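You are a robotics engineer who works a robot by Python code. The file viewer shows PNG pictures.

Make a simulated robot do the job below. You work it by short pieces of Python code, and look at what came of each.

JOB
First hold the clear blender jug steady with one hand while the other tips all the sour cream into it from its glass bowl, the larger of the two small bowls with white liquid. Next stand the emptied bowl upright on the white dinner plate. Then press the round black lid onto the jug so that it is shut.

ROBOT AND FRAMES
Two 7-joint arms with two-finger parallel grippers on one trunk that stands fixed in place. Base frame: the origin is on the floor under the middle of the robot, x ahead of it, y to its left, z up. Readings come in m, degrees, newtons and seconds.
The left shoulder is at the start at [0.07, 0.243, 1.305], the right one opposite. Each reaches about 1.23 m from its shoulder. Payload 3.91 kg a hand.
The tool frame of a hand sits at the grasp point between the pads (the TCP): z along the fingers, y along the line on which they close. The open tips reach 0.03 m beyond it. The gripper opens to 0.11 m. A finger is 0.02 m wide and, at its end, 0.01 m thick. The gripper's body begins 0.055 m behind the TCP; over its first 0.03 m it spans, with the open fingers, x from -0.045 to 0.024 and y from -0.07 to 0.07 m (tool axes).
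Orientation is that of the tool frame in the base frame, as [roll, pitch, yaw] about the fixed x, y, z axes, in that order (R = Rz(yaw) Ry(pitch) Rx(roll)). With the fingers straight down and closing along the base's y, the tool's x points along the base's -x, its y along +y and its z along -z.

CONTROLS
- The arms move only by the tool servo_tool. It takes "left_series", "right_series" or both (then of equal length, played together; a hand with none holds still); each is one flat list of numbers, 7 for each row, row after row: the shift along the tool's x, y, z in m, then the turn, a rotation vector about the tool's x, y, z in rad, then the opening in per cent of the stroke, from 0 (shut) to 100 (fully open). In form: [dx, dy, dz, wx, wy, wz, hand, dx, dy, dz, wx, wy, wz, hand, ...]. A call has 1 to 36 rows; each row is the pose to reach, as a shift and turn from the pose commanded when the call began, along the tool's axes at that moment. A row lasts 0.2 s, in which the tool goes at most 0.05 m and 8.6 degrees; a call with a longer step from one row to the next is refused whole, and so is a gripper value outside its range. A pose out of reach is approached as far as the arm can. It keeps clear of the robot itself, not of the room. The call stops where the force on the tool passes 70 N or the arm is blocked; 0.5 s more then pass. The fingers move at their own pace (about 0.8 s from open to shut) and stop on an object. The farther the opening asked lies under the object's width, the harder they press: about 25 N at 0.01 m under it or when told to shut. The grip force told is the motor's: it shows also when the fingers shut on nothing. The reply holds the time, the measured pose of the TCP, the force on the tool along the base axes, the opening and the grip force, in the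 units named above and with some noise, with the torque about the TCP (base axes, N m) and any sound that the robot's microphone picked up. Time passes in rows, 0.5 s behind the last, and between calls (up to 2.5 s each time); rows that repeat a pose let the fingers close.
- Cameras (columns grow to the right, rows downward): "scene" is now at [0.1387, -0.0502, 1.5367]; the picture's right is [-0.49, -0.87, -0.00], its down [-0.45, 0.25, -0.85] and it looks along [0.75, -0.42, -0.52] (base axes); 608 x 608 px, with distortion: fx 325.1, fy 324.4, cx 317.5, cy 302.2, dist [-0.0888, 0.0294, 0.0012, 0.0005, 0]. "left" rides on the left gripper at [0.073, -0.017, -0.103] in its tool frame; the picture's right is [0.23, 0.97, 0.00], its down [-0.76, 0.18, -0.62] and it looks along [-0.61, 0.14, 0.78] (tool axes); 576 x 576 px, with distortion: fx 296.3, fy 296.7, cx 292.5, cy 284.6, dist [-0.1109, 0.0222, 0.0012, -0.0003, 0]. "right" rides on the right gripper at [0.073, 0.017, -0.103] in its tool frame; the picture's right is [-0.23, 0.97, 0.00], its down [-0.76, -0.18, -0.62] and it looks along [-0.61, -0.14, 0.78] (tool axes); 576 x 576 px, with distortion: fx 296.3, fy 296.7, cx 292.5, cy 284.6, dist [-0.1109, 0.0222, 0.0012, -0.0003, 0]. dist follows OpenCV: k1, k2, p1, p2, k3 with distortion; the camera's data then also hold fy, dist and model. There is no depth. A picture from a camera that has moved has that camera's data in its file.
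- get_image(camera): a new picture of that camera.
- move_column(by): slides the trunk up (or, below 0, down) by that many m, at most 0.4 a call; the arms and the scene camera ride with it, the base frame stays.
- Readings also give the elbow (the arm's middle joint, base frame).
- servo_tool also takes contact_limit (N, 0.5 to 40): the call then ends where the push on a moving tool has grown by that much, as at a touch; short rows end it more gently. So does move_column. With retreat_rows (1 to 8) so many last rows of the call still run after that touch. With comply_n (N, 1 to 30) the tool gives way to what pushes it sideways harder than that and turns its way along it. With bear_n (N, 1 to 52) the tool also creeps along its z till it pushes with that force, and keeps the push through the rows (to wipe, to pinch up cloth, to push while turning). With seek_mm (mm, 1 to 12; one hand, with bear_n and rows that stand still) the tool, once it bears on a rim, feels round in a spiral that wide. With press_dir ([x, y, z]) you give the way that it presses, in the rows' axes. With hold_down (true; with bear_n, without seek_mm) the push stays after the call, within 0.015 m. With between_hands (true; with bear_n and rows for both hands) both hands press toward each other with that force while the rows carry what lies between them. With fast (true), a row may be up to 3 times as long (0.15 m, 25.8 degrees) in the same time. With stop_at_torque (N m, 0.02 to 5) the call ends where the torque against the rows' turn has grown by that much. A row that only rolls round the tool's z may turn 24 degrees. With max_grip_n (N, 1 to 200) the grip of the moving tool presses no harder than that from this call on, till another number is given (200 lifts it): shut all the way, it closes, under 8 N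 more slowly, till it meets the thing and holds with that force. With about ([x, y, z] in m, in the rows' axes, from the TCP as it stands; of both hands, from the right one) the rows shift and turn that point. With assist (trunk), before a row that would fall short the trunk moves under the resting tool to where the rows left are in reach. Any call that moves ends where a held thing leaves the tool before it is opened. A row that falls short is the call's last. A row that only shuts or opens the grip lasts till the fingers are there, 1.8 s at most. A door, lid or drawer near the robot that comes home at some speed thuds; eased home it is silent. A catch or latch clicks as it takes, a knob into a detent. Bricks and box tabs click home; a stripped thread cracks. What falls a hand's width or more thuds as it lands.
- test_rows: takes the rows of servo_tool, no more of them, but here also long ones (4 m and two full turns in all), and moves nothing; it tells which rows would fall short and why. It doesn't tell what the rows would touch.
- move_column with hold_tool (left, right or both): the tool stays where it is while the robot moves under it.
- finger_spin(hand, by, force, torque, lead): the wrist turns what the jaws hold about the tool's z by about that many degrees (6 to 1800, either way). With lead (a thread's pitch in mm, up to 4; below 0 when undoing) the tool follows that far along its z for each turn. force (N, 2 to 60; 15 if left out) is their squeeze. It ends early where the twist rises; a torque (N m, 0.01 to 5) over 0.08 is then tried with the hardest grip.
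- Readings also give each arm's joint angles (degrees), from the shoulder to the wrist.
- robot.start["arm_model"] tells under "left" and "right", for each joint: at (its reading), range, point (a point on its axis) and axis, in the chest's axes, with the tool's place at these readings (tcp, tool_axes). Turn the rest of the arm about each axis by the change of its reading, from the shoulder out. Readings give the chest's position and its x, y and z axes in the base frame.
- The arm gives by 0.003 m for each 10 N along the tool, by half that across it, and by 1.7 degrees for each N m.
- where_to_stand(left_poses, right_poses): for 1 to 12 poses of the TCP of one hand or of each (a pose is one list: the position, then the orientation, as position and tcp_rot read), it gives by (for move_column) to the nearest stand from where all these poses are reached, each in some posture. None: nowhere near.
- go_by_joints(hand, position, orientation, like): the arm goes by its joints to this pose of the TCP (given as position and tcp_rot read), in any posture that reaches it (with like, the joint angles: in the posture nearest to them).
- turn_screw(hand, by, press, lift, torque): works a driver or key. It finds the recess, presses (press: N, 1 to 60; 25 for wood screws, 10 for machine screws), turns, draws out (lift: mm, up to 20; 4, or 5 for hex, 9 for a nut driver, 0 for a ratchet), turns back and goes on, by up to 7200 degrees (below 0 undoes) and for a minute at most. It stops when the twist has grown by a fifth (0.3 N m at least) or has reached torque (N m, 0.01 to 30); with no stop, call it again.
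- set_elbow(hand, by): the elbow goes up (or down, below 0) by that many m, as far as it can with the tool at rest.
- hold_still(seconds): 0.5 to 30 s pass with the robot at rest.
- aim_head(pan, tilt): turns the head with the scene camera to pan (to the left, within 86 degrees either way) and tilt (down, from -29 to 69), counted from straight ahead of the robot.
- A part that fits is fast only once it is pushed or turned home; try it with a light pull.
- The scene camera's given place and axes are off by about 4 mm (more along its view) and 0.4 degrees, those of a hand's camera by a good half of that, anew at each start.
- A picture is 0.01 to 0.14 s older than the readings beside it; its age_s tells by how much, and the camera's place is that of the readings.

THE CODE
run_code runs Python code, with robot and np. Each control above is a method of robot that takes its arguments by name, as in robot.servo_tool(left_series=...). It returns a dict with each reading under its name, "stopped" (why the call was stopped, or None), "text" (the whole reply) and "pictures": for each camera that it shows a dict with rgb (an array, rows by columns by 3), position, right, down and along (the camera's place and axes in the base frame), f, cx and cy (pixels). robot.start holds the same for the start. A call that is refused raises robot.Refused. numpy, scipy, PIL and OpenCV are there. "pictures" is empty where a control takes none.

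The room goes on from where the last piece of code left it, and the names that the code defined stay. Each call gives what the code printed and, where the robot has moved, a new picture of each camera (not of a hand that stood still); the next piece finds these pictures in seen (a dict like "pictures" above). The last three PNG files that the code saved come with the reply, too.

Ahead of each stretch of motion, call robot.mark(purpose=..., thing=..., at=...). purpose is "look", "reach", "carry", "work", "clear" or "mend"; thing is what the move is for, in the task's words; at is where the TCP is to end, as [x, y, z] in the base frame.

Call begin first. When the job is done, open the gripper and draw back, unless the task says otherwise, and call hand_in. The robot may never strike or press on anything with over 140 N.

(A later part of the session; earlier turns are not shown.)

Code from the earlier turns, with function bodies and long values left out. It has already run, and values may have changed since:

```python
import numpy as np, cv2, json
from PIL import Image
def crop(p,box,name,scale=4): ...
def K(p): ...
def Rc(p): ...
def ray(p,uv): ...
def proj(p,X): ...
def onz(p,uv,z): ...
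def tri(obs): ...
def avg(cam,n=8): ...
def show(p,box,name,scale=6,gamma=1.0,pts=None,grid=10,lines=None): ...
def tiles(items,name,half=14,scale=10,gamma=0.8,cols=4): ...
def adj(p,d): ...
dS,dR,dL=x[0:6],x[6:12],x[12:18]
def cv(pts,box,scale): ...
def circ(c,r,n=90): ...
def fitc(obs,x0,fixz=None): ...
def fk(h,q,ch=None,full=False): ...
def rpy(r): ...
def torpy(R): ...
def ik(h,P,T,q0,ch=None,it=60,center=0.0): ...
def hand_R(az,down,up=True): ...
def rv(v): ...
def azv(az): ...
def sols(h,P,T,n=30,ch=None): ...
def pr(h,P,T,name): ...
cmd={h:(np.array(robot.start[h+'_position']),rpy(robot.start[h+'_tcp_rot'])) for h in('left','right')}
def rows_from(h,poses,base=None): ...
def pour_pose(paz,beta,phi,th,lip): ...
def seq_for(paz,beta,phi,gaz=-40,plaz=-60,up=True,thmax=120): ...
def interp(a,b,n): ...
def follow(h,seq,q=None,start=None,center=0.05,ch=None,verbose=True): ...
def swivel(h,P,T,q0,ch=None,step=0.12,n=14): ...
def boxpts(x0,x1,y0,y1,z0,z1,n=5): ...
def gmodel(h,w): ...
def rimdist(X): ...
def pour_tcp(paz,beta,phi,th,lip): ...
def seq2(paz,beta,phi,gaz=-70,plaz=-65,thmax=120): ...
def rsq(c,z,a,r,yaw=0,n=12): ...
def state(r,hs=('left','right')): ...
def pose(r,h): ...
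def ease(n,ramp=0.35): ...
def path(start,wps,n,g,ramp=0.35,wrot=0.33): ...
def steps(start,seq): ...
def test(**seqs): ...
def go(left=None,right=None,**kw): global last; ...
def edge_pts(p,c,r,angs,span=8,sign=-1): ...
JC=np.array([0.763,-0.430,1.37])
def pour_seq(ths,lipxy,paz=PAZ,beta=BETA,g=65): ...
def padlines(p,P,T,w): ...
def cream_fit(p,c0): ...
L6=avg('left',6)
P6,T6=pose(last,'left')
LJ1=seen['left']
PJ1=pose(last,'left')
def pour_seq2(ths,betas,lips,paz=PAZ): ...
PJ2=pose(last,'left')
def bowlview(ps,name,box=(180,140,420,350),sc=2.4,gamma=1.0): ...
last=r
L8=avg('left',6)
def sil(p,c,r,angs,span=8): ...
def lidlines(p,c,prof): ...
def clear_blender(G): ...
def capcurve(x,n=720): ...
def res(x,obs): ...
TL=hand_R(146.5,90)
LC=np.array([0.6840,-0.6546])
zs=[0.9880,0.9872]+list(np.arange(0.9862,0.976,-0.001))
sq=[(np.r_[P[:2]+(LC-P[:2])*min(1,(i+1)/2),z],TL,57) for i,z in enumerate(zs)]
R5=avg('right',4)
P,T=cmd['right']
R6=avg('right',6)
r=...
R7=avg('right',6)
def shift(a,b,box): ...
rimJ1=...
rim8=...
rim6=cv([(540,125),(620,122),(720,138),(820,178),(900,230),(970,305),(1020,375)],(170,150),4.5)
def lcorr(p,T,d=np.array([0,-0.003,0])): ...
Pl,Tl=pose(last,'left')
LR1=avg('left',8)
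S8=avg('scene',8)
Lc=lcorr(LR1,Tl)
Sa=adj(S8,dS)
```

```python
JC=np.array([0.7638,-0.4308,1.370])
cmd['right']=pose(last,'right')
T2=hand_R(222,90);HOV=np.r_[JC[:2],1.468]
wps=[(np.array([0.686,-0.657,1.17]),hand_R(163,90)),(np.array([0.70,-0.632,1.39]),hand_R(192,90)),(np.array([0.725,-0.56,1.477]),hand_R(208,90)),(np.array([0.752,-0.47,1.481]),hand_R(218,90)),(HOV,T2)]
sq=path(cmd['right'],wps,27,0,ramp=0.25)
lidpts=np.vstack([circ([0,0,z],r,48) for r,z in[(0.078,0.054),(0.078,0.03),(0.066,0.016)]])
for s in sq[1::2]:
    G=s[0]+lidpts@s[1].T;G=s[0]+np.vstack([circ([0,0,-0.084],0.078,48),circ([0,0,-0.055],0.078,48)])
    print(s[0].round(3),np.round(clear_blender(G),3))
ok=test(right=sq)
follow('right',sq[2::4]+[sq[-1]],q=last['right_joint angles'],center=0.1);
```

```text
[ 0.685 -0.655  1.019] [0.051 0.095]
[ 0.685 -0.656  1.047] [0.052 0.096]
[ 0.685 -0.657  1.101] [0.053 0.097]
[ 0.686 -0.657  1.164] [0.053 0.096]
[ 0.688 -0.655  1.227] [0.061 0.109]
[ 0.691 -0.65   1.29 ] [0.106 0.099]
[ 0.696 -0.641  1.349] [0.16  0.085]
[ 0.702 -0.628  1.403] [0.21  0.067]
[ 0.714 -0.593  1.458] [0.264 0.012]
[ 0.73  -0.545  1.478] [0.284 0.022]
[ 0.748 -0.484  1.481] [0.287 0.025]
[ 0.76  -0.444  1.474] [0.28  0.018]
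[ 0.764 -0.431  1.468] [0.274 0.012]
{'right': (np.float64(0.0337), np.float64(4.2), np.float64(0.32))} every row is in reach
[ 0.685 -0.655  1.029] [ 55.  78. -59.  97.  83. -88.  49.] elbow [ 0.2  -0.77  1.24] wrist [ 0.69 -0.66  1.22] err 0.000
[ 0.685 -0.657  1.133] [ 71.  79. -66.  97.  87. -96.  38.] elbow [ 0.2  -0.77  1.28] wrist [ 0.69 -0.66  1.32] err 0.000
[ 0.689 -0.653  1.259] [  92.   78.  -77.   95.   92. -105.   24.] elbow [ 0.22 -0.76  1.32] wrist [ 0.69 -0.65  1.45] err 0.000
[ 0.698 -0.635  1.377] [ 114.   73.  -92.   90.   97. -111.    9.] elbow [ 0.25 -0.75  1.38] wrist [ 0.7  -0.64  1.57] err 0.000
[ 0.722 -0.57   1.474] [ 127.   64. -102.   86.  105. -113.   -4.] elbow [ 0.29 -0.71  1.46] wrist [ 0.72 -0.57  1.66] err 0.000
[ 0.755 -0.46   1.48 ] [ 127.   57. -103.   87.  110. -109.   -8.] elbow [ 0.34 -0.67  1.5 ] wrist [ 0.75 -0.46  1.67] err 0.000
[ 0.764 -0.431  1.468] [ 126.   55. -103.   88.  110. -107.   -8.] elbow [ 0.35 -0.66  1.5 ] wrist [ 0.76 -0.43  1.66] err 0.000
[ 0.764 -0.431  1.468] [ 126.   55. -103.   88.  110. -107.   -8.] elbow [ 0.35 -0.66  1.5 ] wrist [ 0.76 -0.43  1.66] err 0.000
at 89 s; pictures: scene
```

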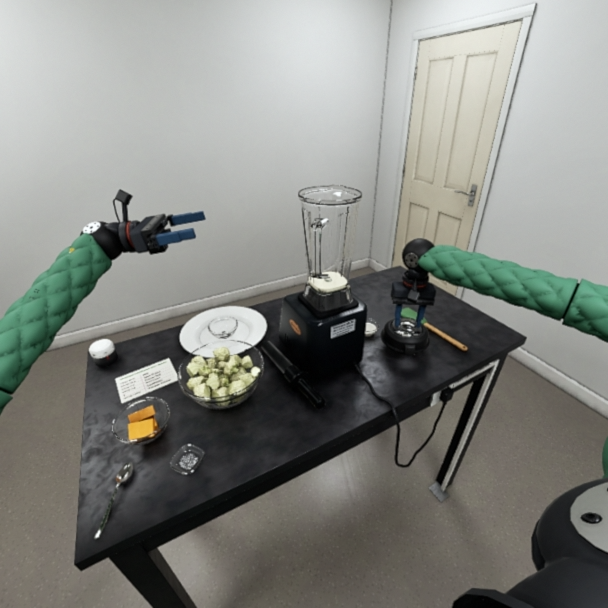

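```python
wps=[(np.array([0.686,-0.657,1.17]),hand_R(163,90)),(np.array([0.70,-0.642,1.40]),hand_R(192,90)),(np.array([0.72,-0.58,1.478]),hand_R(206,90)),(np.array([0.752,-0.47,1.481]),hand_R(218,90)),(HOV,T2)]
sq=path(cmd['right'],wps,27,0,ramp=0.25)
print(min(clear_blender(s[0]+np.vstack([circ([0,0,-0.084],0.078,48),circ([0,0,-0.055],0.078,48)]))[1] for s in sq[:-5]))
if test(right=sq):
    robot.mark(purpose='carry',thing='round black lid',at=[0.764,-0.431,1.445])
    r=go(right=sq)
```

```text
0.022195486161306954
{'right': (np.float64(0.0344), np.float64(4.26), np.float64(0.38))} every row is in reach
right off target mm [-1.9 -1.  -1.3] deg [ 0.06 -0.22 -0.2 ]
left [0.8818, -0.1368, 1.3087] [-3.1, -82.3, 71.1] F [0.2, 0.6, -0.6] T [0.0, -0.01, 0.0] w 0.1099 0.0 q [67.8, 13.4, -50.3, 70.7, -34.7, 68.0, -70.5] el [0.5742, 0.3395, 1.1282]
right [0.7619, -0.4318, 1.4667] [-179.9, 0.2, -138.2] F [0.9, 0.0, -0.9] T [0.0, -0.02, -0.02] w 0.0493 24.5 q [123.5, 56.4, -97.6, 90.5, 108.6, -109.5, -5.8] el [0.3457, -0.67, 1.4854]
clock 95.5 stopped None chest [0.0136, -0.0055, 1.3059]
right joints allow a turn about the tool's z of [180.0, -160.0]
at 96 s; pictures: scene, right
```

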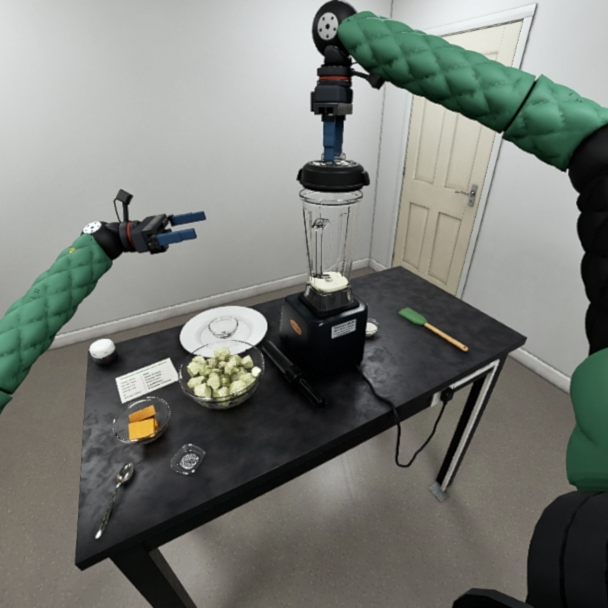

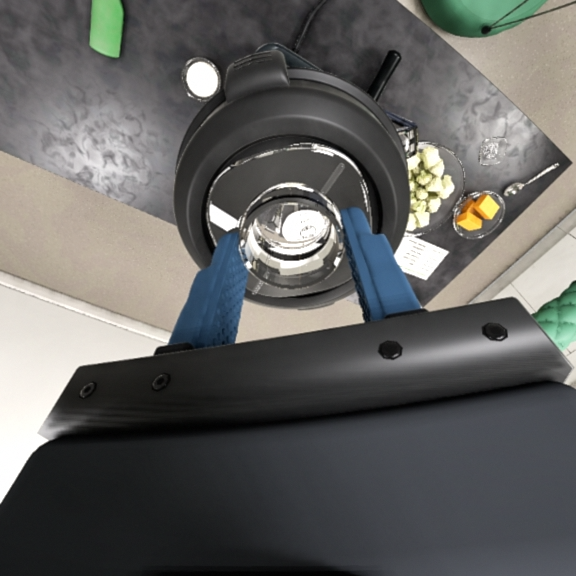

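```python
Ph,Th=pose(last,'right');Pl,Tl=pose(last,'left');LR2=avg('left',10);S9=avg('scene',10)
Lc=lcorr(LR2,Tl);Sa=adj(S9,dS)
lid=lambda p,P:[proj(p,circ(P+[0,0,dz],r)) for r,dz in[(0.0725,-0.073),(0.0646,-0.044)]]
show(Lc,(225,40,370,160),'a.png',9,gamma=0.8,lines=[proj(Lc,circ(JC,0.069))]+lid(Lc,Ph))
show(Sa,(285,150,380,217),'b.png',13,gamma=0.7,lines=[proj(Sa,circ(JC,0.069))]+lid(Sa,Ph))
```

```text
at 96 s; pictures: a.png, b.png
```

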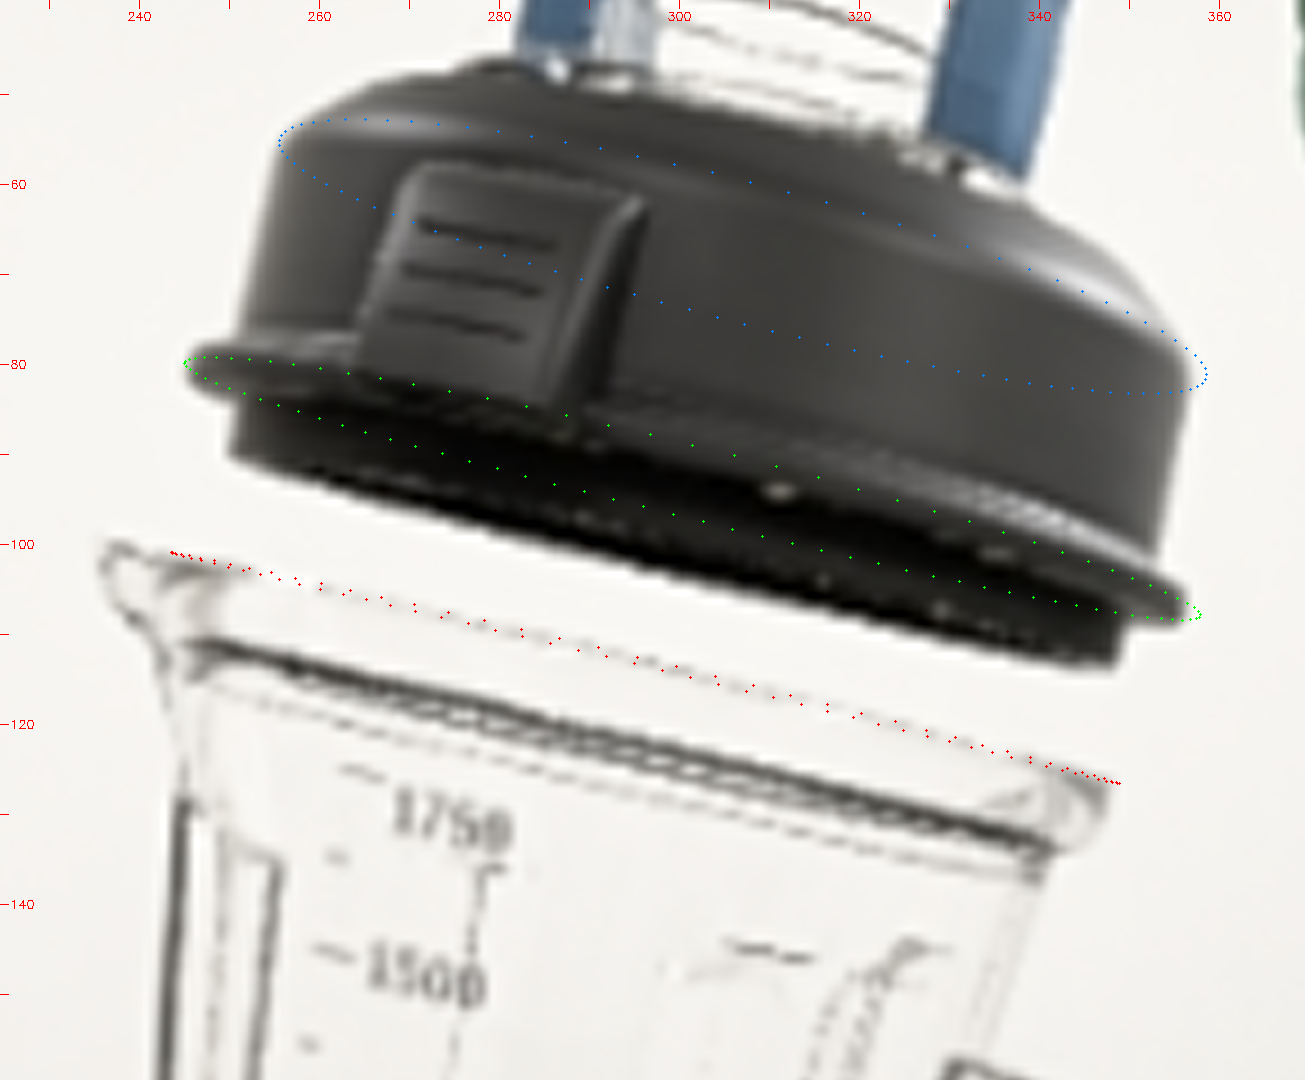

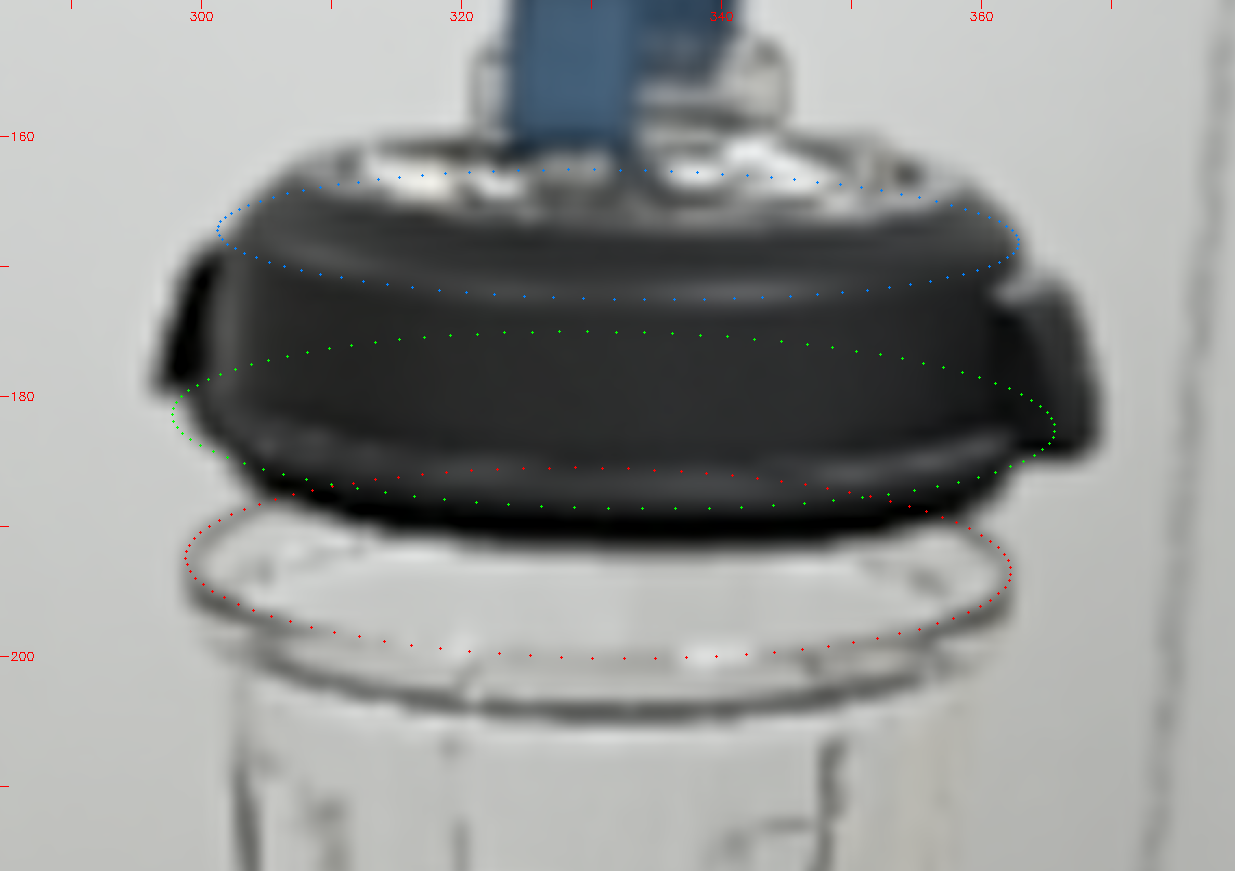

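```python
def rect(p,c,w=0.1,z0=1.33,z1=1.445,res=0.00016):
    v=np.r_[c[:2]-p['position'][:2],0];D=np.linalg.norm(v);v/=D;rt=np.cross(v,[0,0,1])
    s=np.arange(-w,w,res);z=np.arange(z1,z0,-res)
    X=np.r_[c[:2],0]+s[None,:,None]*rt+z[:,None,None]*np.array([0,0,1.])
    U=proj(p,X.reshape(-1,3)).reshape(len(z),len(s),2).astype(np.float32)
    return cv2.remap(np.asarray(p['rgb'],np.float32),U[...,0],U[...,1],cv2.INTER_CUBIC),s,z,rt
def rshow(p,name,gamma=0.8,c=None):
    im,s,z,rt=rect(p,JC if c is None else c);o=np.ascontiguousarray((np.clip(im/255,0,1)**gamma*255).astype(np.uint8))
    for k in(-0.069,0,0.069):
        X=int(np.argmin(abs(s-k)));o[::6,X]=(255,0,0)
    for zz in np.arange(1.34,1.445,0.01):
        Y=int(np.argmin(abs(z-zz)));o[Y,:25]=(255,0,0);cv2.putText(o,'%.2f'%zz,(28,Y+4),0,0.45,(255,0,0),1)
    Image.fromarray(o).save(name);return im.mean(2),s,z,rt
def edges(g,s,z,zz,lo=0.055,hi=0.085,first=False):
    row=g[np.abs(z-zz)<0.0008].mean(0);d=np.gradient(cv2.GaussianBlur(row[None],(0,0),2)[0]);out=[]
    for sg in(-1,1):
        m=(sg*s>lo)&(sg*s<hi);out.append(s[m][np.argmax(sg*d[m])])
    return np.round(np.array([out[0],out[1],(out[0]+out[1])/2,(out[1]-out[0])/2])*1000,1)
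gL,s_,z_,rtL=rshow(Lc,'a.png');print('left cam, right =',rtL)
for zz in(1.418,1.412,1.406,1.40,1.3945,1.388,1.386,1.368,1.366,1.363,1.35,1.345,1.34,1.335): print(zz,edges(gL,s_,z_,zz))
gS,s_,z_,rtS=rshow(Sa,'b.png');print('scene, right =',rtS)
for zz in(1.428,1.425,1.422,1.405,1.40,1.387,1.384,1.38,1.37,1.368,1.366,1.364): print(zz,edges(gS,s_,z_,zz,lo=0.04))
```

```text
left cam, right = [-0.9106  0.4133  0.    ]
1.418 [-64.2  65.    0.4  64.6]
1.412 [-64.6  65.3   0.3  65. ]
1.406 [-65.   65.9   0.5  65.4]
1.4 [-65.4  66.6   0.6  66. ]
1.3945 [-71.   72.3   0.6  71.7]
1.388 [-64.   64.8   0.4  64.4]
1.386 [-64.2  65.    0.4  64.6]
1.368 [-79.4  68.8  -5.3  74.1]
1.366 [-80.   69.1  -5.4  74.6]
1.363 [-67.  69.   1.  68.]
1.35 [-68.3  63.2  -2.6  65.8]
1.345 [-62.1  62.9   0.4  62.5]
1.34 [-64.3  62.7  -0.8  63.5]
1.335 [-64.3  62.2  -1.   63.3]
scene, right = [-0.5251 -0.851   0.    ]
1.428 [-55.   62.4   3.7  58.7]
1.425 [-59.2  65.    2.9  62.1]
1.422 [-61.3  67.2   3.   64.2]
1.405 [-72.6  79.2   3.3  75.9]
1.4 [-72.6  81.6   4.5  77.1]
1.387 [-64.3  80.3   8.   72.3]
1.384 [-62.1  67.8   2.9  65. ]
1.38 [-57.8  65.8   4.   61.8]
1.37 [-69.1  70.1   0.5  69.6]
1.368 [-70.2  70.2  -0.   70.2]
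1.366 [-70.4  70.2  -0.1  70.3]
1.364 [-69.9  70.2   0.2  70.1]
at 96 s; pictures: a.png, b.png
```

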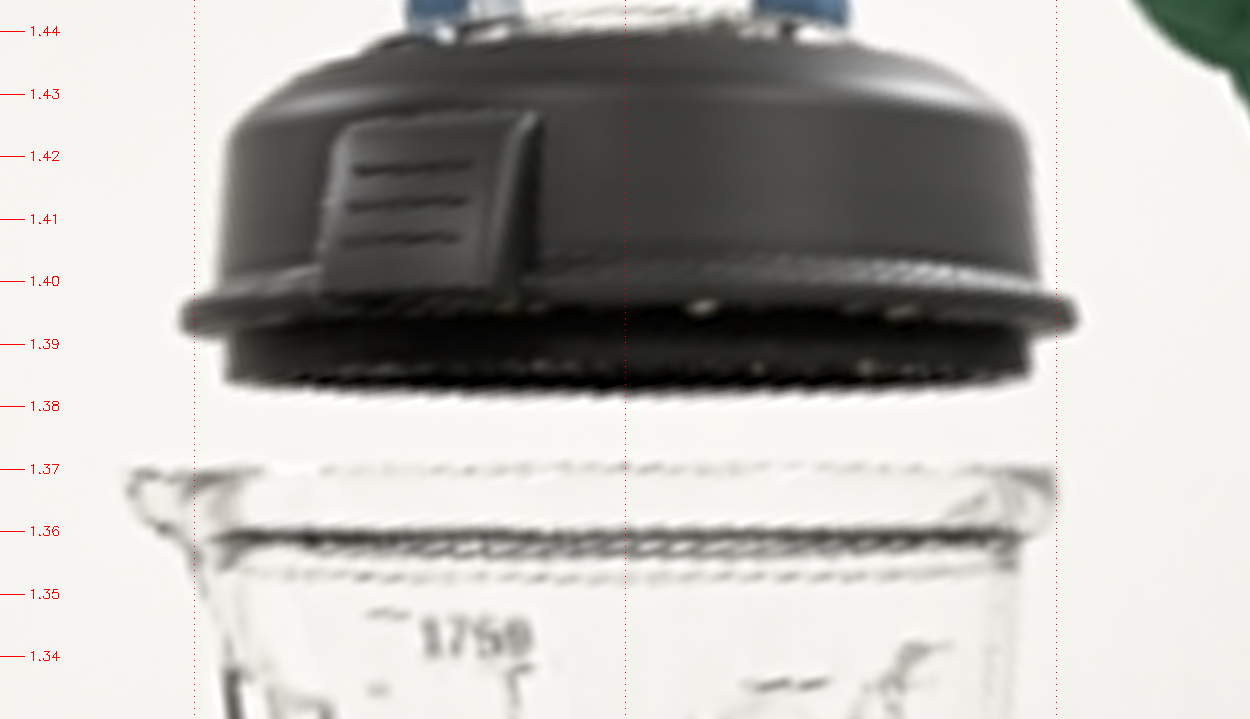

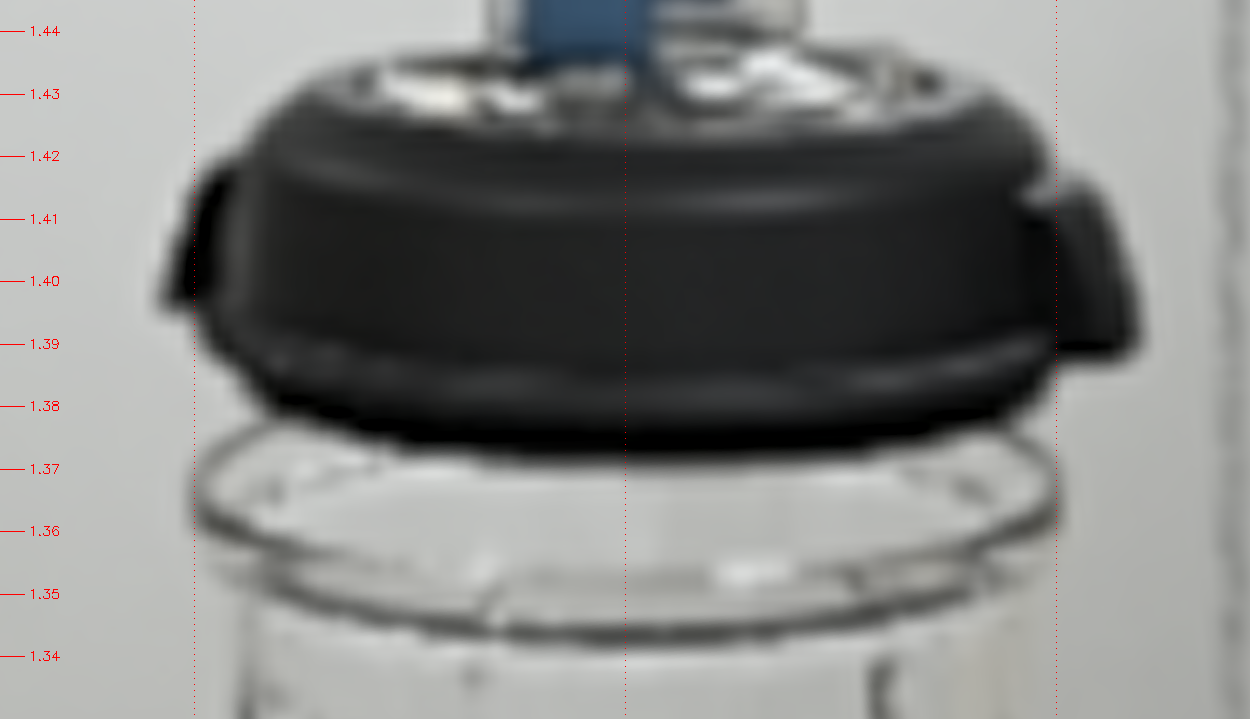

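```python
cmd['right']=pose(last,'right')
A1=np.array([0.7639,-0.4295,1.4558])
sq=path(cmd['right'],[(A1,T2)],4,0)
robot.mark(purpose='carry',thing='round black lid',at=[0.764,-0.4295,1.4455])
r=go(right=sq)
def look():
    global Lc,Sa,gL,gS
    Pl,Tl=pose(last,'left');Lc=lcorr(avg('left',8),Tl);Sa=adj(avg('scene',8),dS)
    gL,s_,z_,_=rshow(Lc,'a.png');gS,s_,z_,_=rshow(Sa,'b.png')
    dz=last['right_position'][2]-1.4667
    for zz in(1.412+dz,1.406+dz,1.3945+dz,1.366,1.363): print('L',round(zz,4),edges(gL,s_,z_,zz))
    for zz in(1.428+dz,1.425+dz,1.422+dz,1.368,1.366,1.364): print('S',round(zz,4),edges(gS,s_,z_,zz,lo=0.04))
look()
```

```text
right off target mm [0.2 0.6 1.7] deg [ 0.06 -0.22 -0.2 ]
left [0.8816, -0.1356, 1.309] [-3.1, -82.4, 71.1] F [-0.5, 0.6, 1.2] T [-0.01, -0.01, -0.01] w 0.1099 0.1 q [67.8, 13.4, -50.3, 70.7, -34.7, 68.0, -70.4] el [0.5742, 0.3395, 1.1282]
right [0.7641, -0.4289, 1.4575] [-179.9, 0.2, -138.2] F [-0.1, -0.9, -1.1] T [0.02, 0.0, -0.01] w 0.0493 24.9 q [122.8, 56.5, -97.6, 91.0, 108.2, -108.8, -5.5] el [0.349, -0.6696, 1.4818]
clock 96.7 stopped None chest [0.0137, -0.0055, 1.3059]
right joints allow a turn about the tool's z of [180.0, -160.0]
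L 1.4028 [-65.9  65.1  -0.4  65.5]
L 1.3968 [-66.7  65.6  -0.6  66.2]
L 1.3853 [-73.   71.8  -0.6  72.4]
L 1.366 [-79.8  69.4  -5.2  74.6]
L 1.363 [-77.9  57.  -10.5  67.4]
S 1.4188 [-57.3  58.7   0.7  58. ]
S 1.4158 [-61.8  61.3  -0.2  61.5]
S 1.4128 [-63.7  63.5  -0.1  63.6]
S 1.368 [-60.3  60.   -0.2  60.2]
S 1.366 [-70.4  70.2  -0.1  70.3]
S 1.364 [-69.9  70.2   0.2  70.1]
at 97 s; pictures: scene, right, a.png, b.png
```

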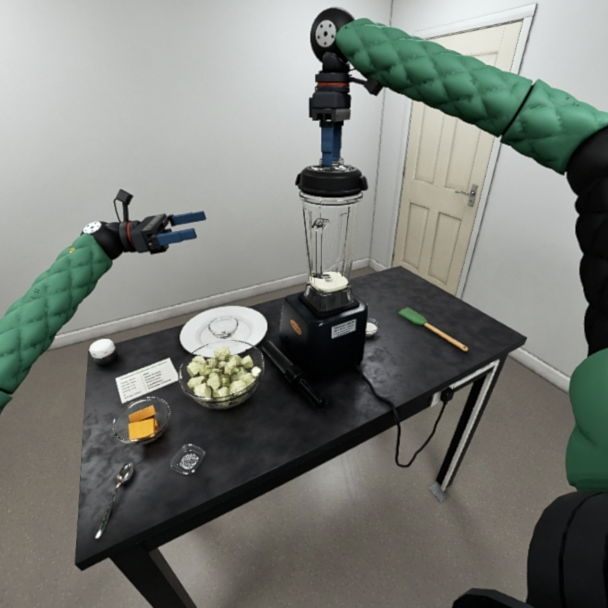

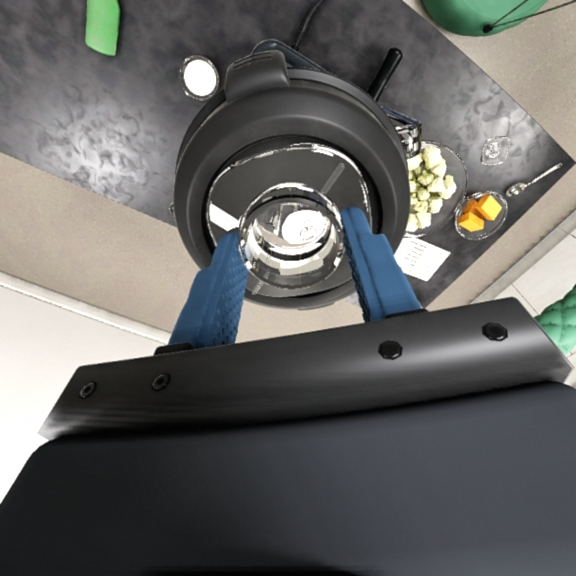

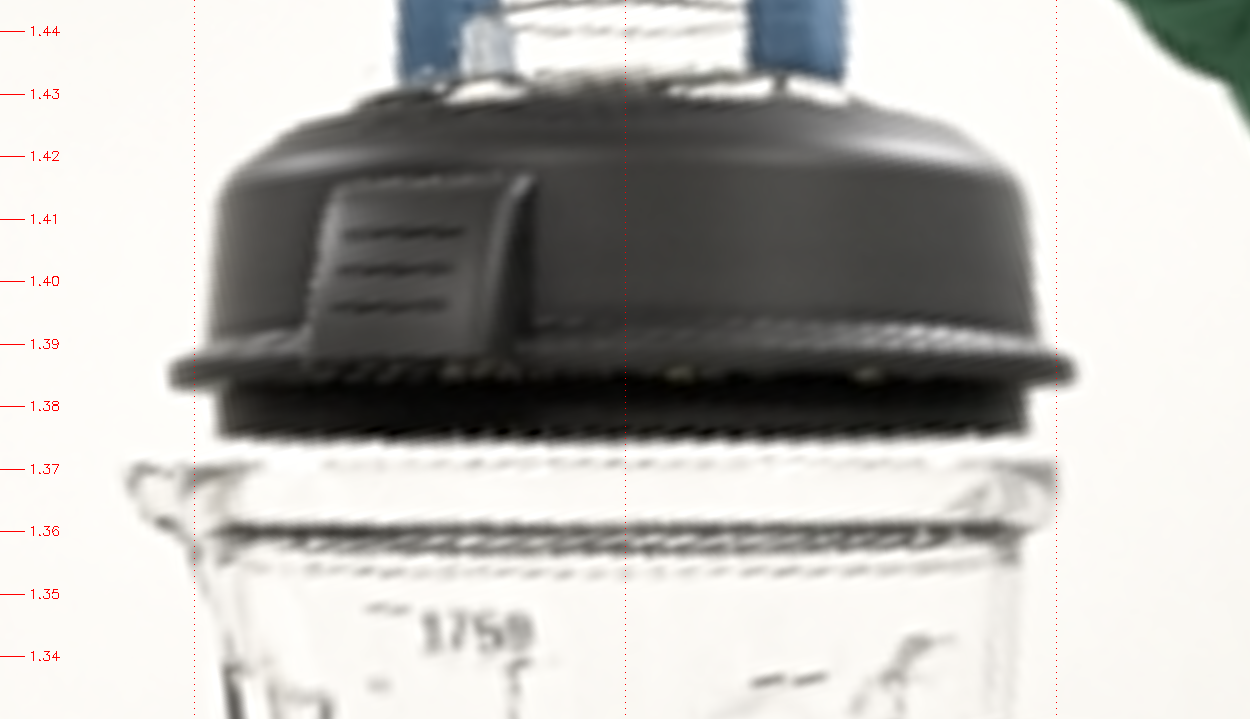

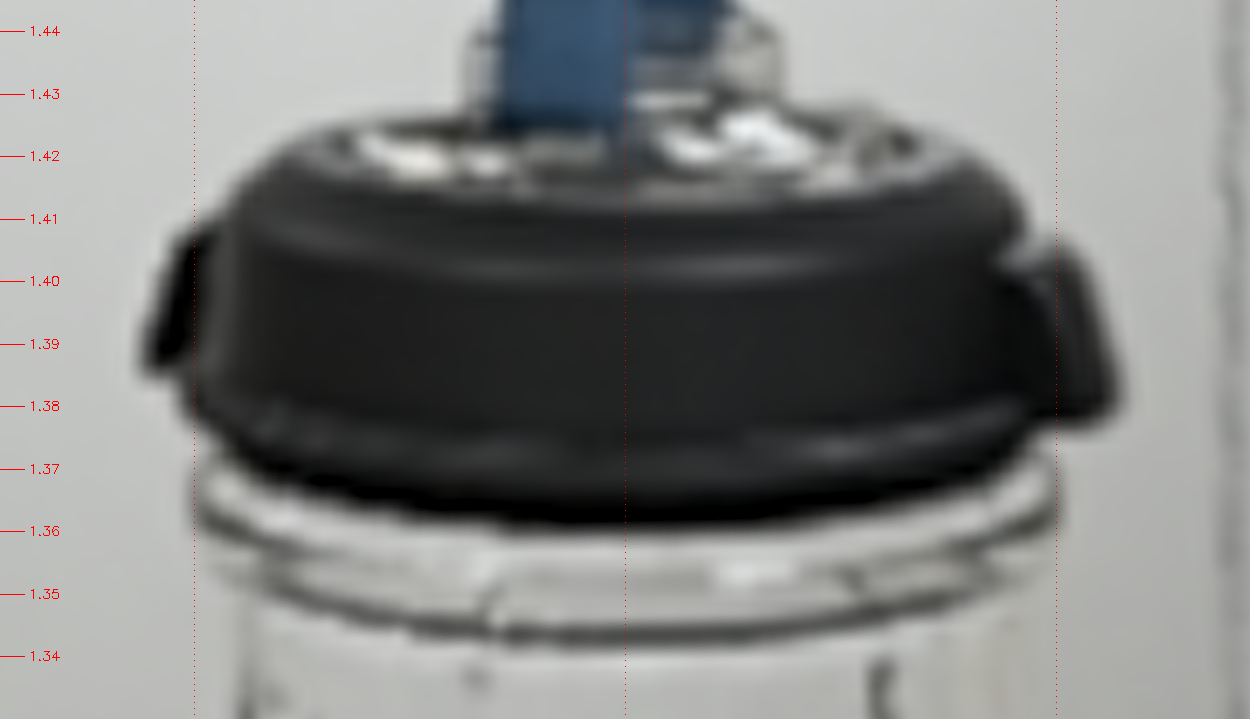

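```python
zs=np.arange(1.4543,1.440,-0.0015)
sq=[(np.r_[A1[:2]+[0,-0.0003],z],T2,0) for z in zs]
robot.mark(purpose='work',thing='round black lid',at=[0.764,-0.4295,1.4455])
r=go(right=sq,contact_limit=7)
look()
```

```text
right off target mm [1.2 1.  4.7] deg [-0.08 -0.21  0.1 ]
left [0.8817, -0.1356, 1.3089] [-3.0, -82.4, 71.1] F [0.5, 0.2, -0.5] T [-0.01, -0.01, 0.02] w 0.1099 0.0 q [67.8, 13.3, -50.3, 70.6, -34.7, 68.0, -70.5] el [0.5742, 0.3395, 1.1282]
right [0.7651, -0.4288, 1.4455] [-179.8, 0.1, -137.9] F [0.0, -0.8, -1.2] T [-0.08, -0.02, -0.01] w 0.0493 25.3 q [121.8, 57.0, -97.4, 91.7, 107.7, -108.2, -5.6] el [0.3489, -0.6777, 1.4738]
clock 99.4 stopped stopped in row 10 (right hand): the force on the tool changed by as much as was asked; the commanded pose now lies on the row's line, as far along as the tool got chest [0.0133, -0.0054, 1.3058]
right joints allow a turn about the tool's z of [180.0, -160.0]
stopped in row 10 (right hand) the force on the tool changed by as much as was asked; the commanded pose now lies on the row's line, as far along as the tool got
L 1.3908 [-66.7  64.3  -1.2  65.5]
L 1.3848 [-67.5  65.   -1.3  66.2]
L 1.3733 [-73.8  71.2  -1.3  72.5]
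L 1.366 [-65.8  63.8  -1.   64.8]
L 1.363 [-65.6  62.9  -1.4  64.2]
S 1.4068 [-57.4  59.7   1.1  58.6]
S 1.4038 [-61.8  62.4   0.3  62.1]
S 1.4008 [-63.8  64.3   0.2  64.1]
S 1.368 [-71.   79.7   4.3  75.4]
S 1.366 [-70.9  77.8   3.4  74.3]
S 1.364 [-69.   69.3   0.2  69.1]
at 99 s; pictures: scene, right, a.png, b.png
```

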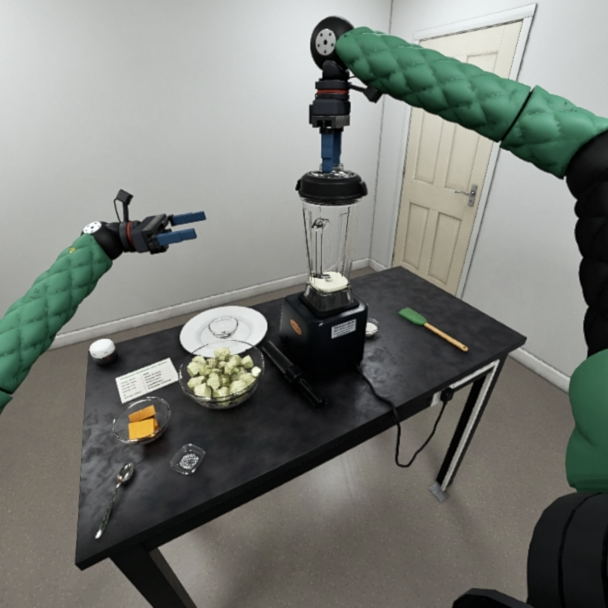

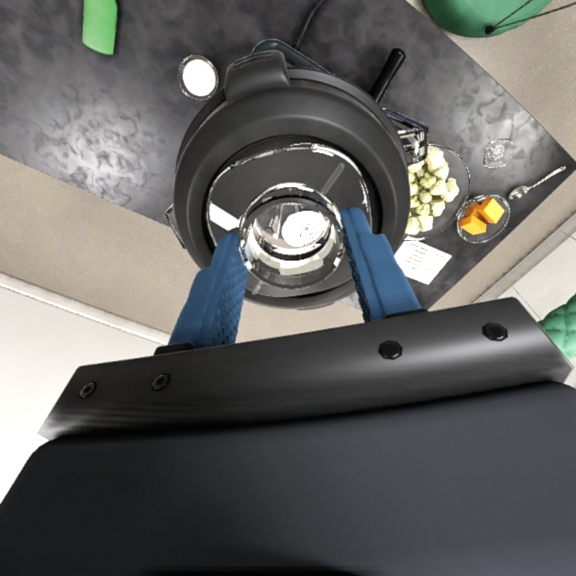

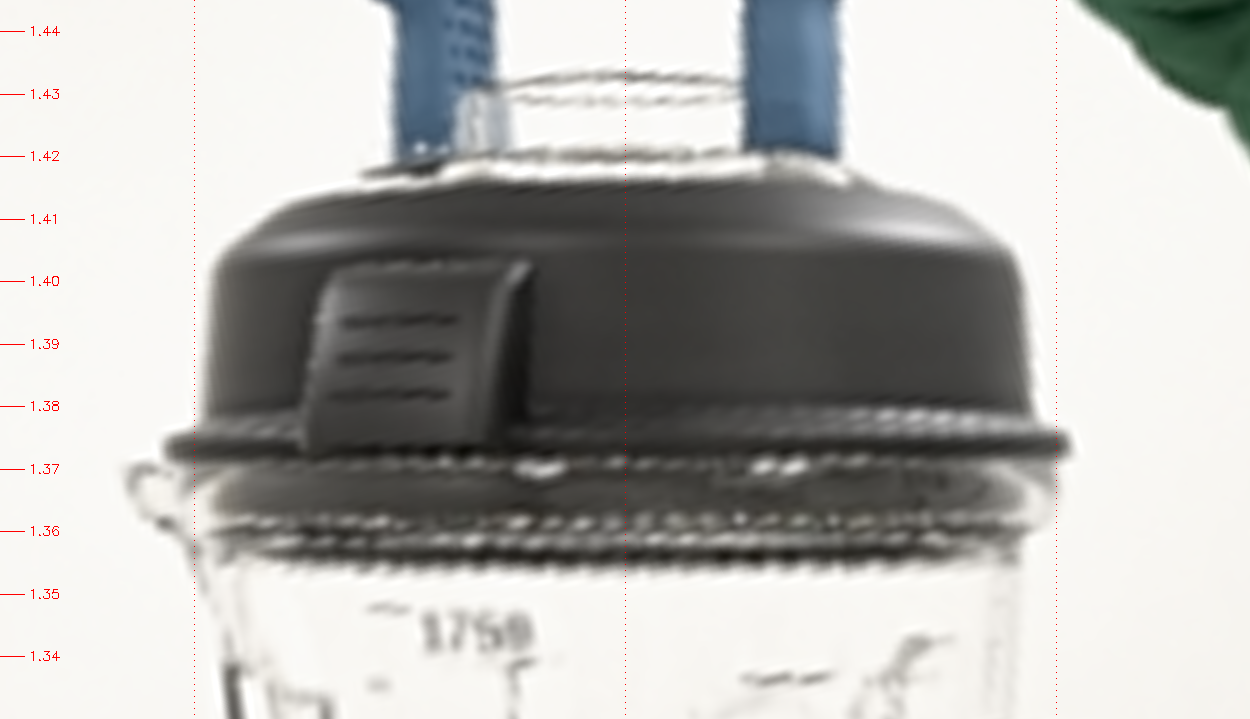

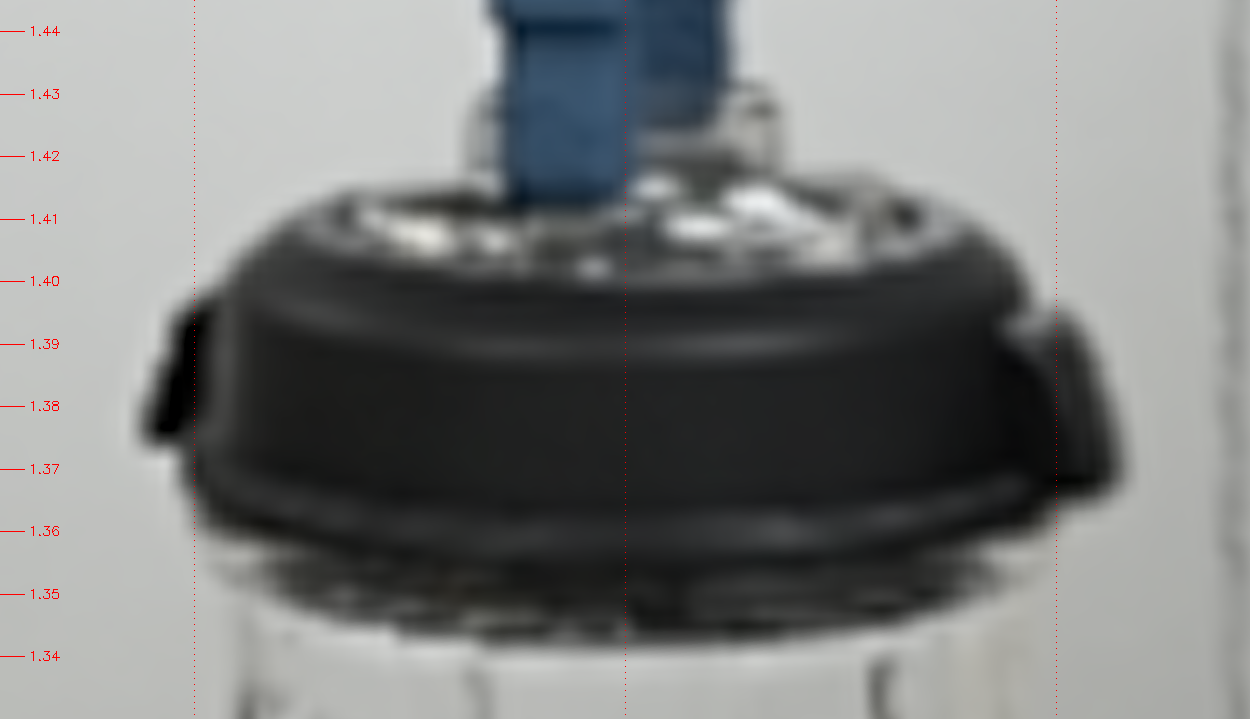

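```python
P,T=cmd['right']
robot.mark(purpose='work',thing='round black lid',at=[0.765,-0.429,1.445])
r=go(right=[(P,T,0)]*7,bear_n=40)
print(r['text'])
look()
```

```text
right off target mm [-0.3  0.  -0.2] deg [ 0.35 -0.09  0.  ]
left [0.8816, -0.1354, 1.3086] [-3.3, -82.4, 71.3] F [0.4, 0.5, -0.1] T [0.0, -0.03, 0.02] w 0.1099 0.0 q [67.8, 13.1, -50.4, 70.1, -34.7, 68.2, -70.6] el [0.5747, 0.335, 1.1275]
right [0.7648, -0.4288, 1.4453] [180.0, 0.4, -137.9] F [6.0, -1.6, 39.1] T [-0.02, 0.17, -0.06] w 0.0493 24.8 q [121.3, 57.1, -97.0, 91.4, 107.4, -107.9, -6.0] el [0.3495, -0.6761, 1.4714]
clock 101.2 stopped None chest [0.0113, -0.0022, 1.306]
right joints allow a turn about the tool's z of [180.0, -160.0]
clock: 101.2
left_position: [0.8816, -0.1354, 1.3086]
left_tcp_rot: [-3.3, -82.4, 71.3]
left_contact_force: [0.4, 0.5, -0.1]
left_mean force: [0.07, 0.0, -0.04]
left_wrist_torque: [0.0, -0.03, 0.02]
left_gripper_width: 0.1099
left_gripper_force: 0.0
left_joint angles: [67.8, 13.1, -50.4, 70.1, -34.7, 68.2, -70.6]
left_elbow: [0.5747, 0.335, 1.1275]
right_position: [0.7648, -0.4288, 1.4453]
right_tcp_rot: [180.0, 0.4, -137.9]
right_contact_force: [6.0, -1.6, 39.1]
right_mean force: [4.82, -2.74, 30.36]
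right_wrist_torque: [-0.02, 0.17, -0.06]
right_gripper_width: 0.0493
right_gripper_force: 24.8
right_joint angles: [121.3, 57.1, -97.0, 91.4, 107.4, -107.9, -6.0]
right_elbow: [0.3495, -0.6761, 1.4714]
right joints allow a turn about the tool's z of: [180.0, -160.0]
trunk travel left (down, up): [-0.752, 0.188]
chest position: [0.0113, -0.0022, 1.306]
chest axes: [[1.0, 0.0001, -0.0083], [-0.0001, 1.0, 0.0016], [0.0083, -0.0016, 1.0]]
head pan, tilt: [-29.1, 30.9]
L 1.3906 [-65.9  64.6  -0.6  65.3]
L 1.3846 [-66.2  65.3  -0.5  65.8]
L 1.3731 [-72.8  71.5  -0.6  72.2]
L 1.366 [-79.4  64.2  -7.6  71.8]
L 1.363 [-65.3  64.5  -0.4  64.9]
S 1.4066 [-57.9  60.    1.   59. ]
S 1.4036 [-62.2  62.4   0.1  62.3]
S 1.4006 [-64.3  64.5   0.1  64.4]
S 1.368 [-71.5  80.    4.2  75.8]
S 1.366 [-69.6  78.1   4.2  73.8]
S 1.364 [-69.4  69.4  -0.   69.4]
at 101 s; pictures: scene, a.png, b.png
```

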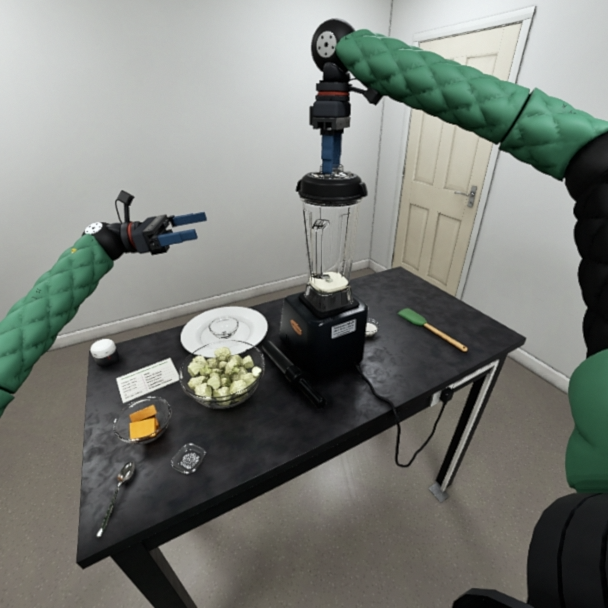

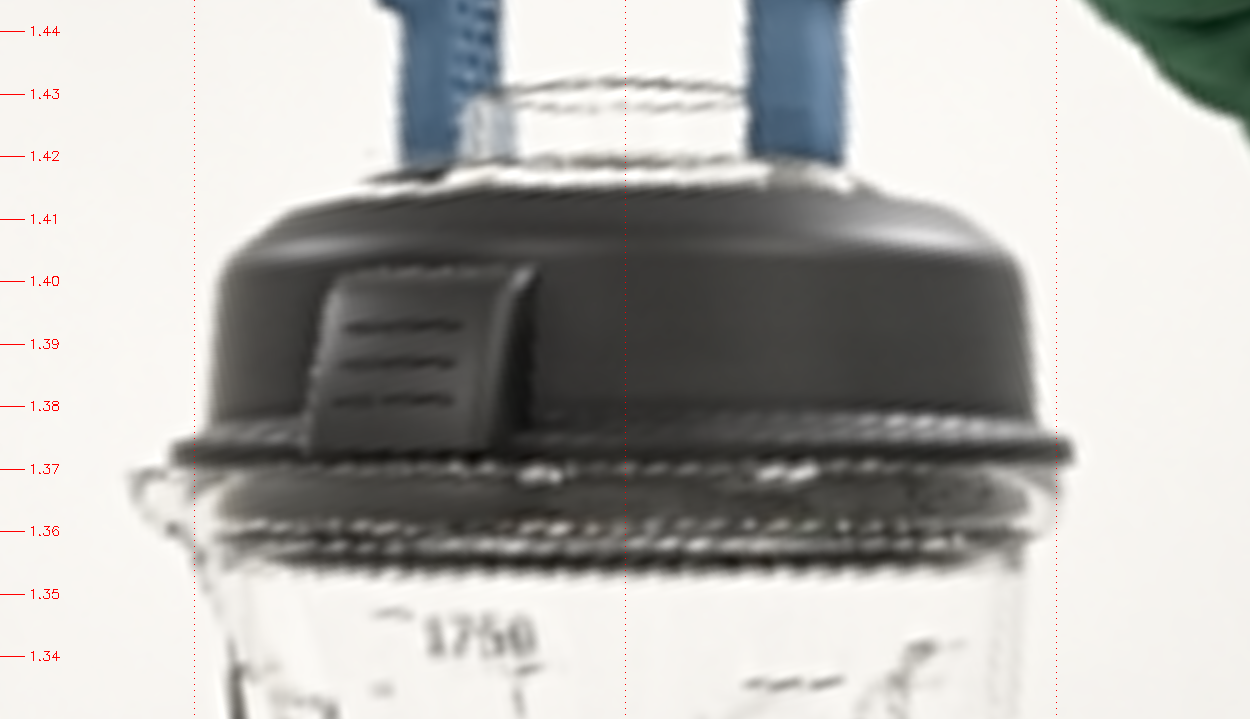

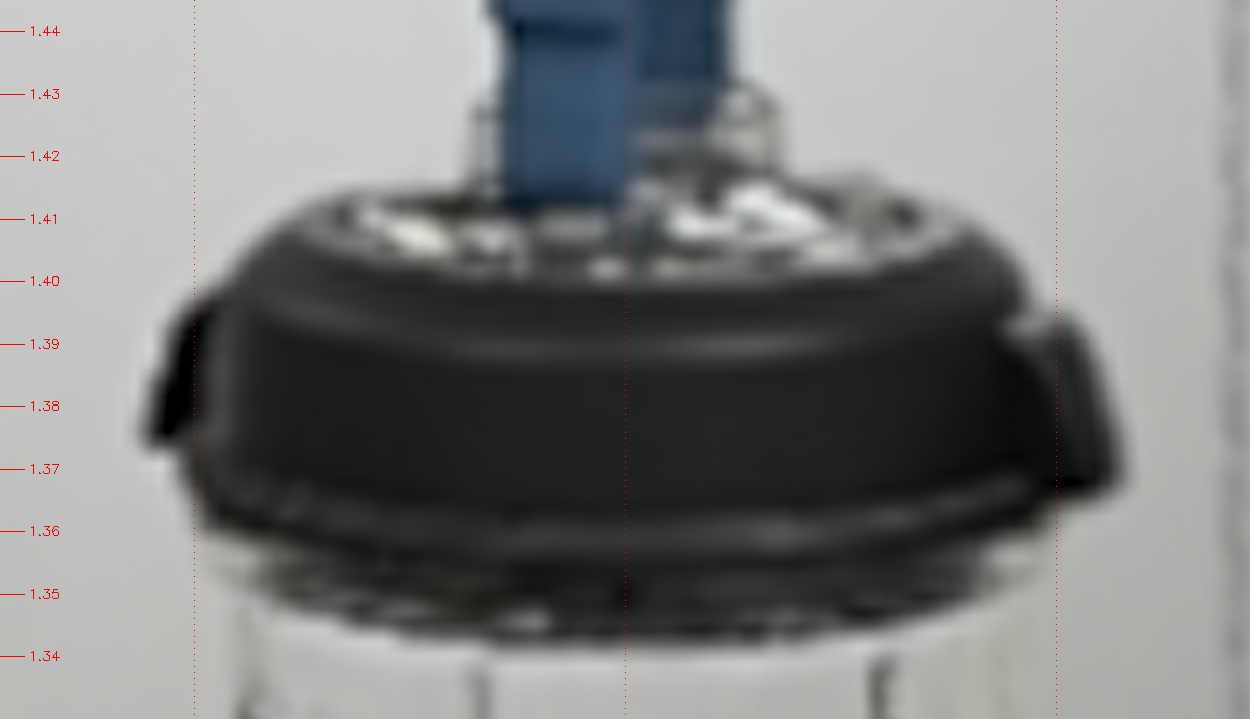

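```python
r=robot.hold_still(seconds=0.5);state(r,('right',));last=r
```

```text
right [0.7647, -0.4288, 1.4453] [180.0, 0.4, -137.9] F [6.5, -2.4, 38.2] T [-0.04, 0.01, -0.04] w 0.0493 25.2 q [121.3, 57.1, -97.0, 91.4, 107.4, -107.9, -6.0] el [0.3495, -0.6761, 1.4714]
clock 101.7 stopped None chest [0.0113, -0.0021, 1.306]
at 102 s; pictures: scene
```

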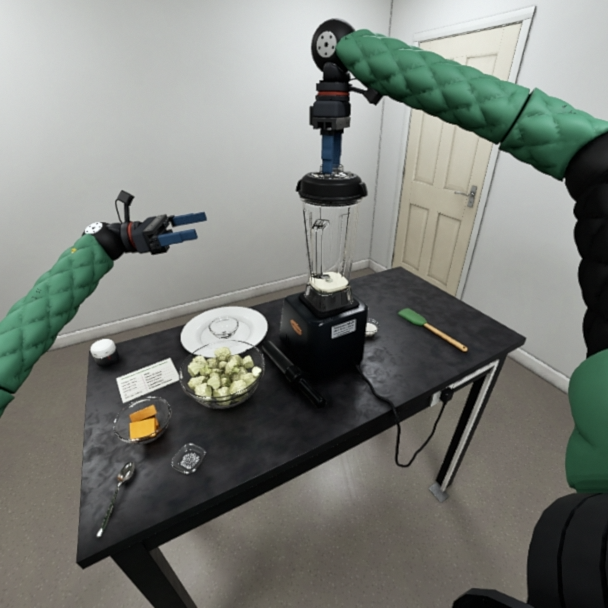

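```python
def rel(dzs,g=0,**kw):
    global last
    r=robot.servo_tool(right_series=[float(v) for dz in dzs for v in(0,0,-dz,0,0,0,g)],**kw);last=r
    print(r['right_position'],r['right_contact_force'],r.get('right_mean force'),r['right_gripper_width'],r['stopped'],[l for l in r['text'].split('\n') if 'sound' in l.lower() or 'hear' in l.lower()]);return r
robot.mark(purpose='work',thing='round black lid',at=[0.765,-0.429,1.4465])
r=rel([0.003,0.008,0.0115,0.0125,0.0125,0.0125])
```

```text
[0.765, -0.4287, 1.4453] [-0.2, -1.1, 9.3] [-1.18, 0.18, 7.79] 0.0493 None []
at 103 s; pictures: scene
```

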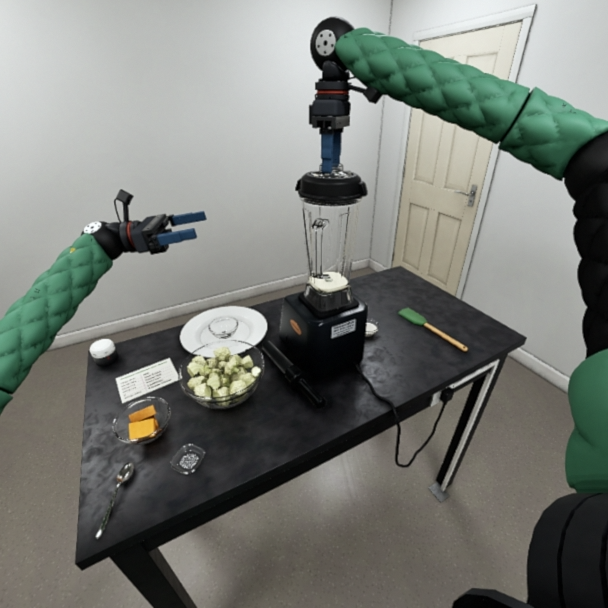

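```python
r=rel([0.002,0.004,0.0052,0.0052,0.0052,0.0052])
look()
```

```text
[0.7639, -0.4296, 1.4453] [0.2, -0.3, -1.5] [0.05, -0.06, -1.44] 0.0493 None []
L 1.3906 [-66.2  65.   -0.6  65.6]
L 1.3846 [-66.9  65.4  -0.7  66.2]
L 1.3731 [-73.1  71.7  -0.7  72.4]
L 1.366 [-71.4  63.7  -3.8  67.5]
L 1.363 [-78.7  63.8  -7.4  71.3]
S 1.4066 [-59.7  61.8   1.   60.7]
S 1.4036 [-61.9  63.8   1.   62.9]
S 1.4006 [-64.   64.5   0.2  64.2]
S 1.368 [-71.   79.5   4.2  75.3]
S 1.366 [-69.1  77.6   4.2  73.4]
S 1.364 [-69.1  69.1  -0.   69.1]
at 104 s; pictures: scene, a.png, b.png
```

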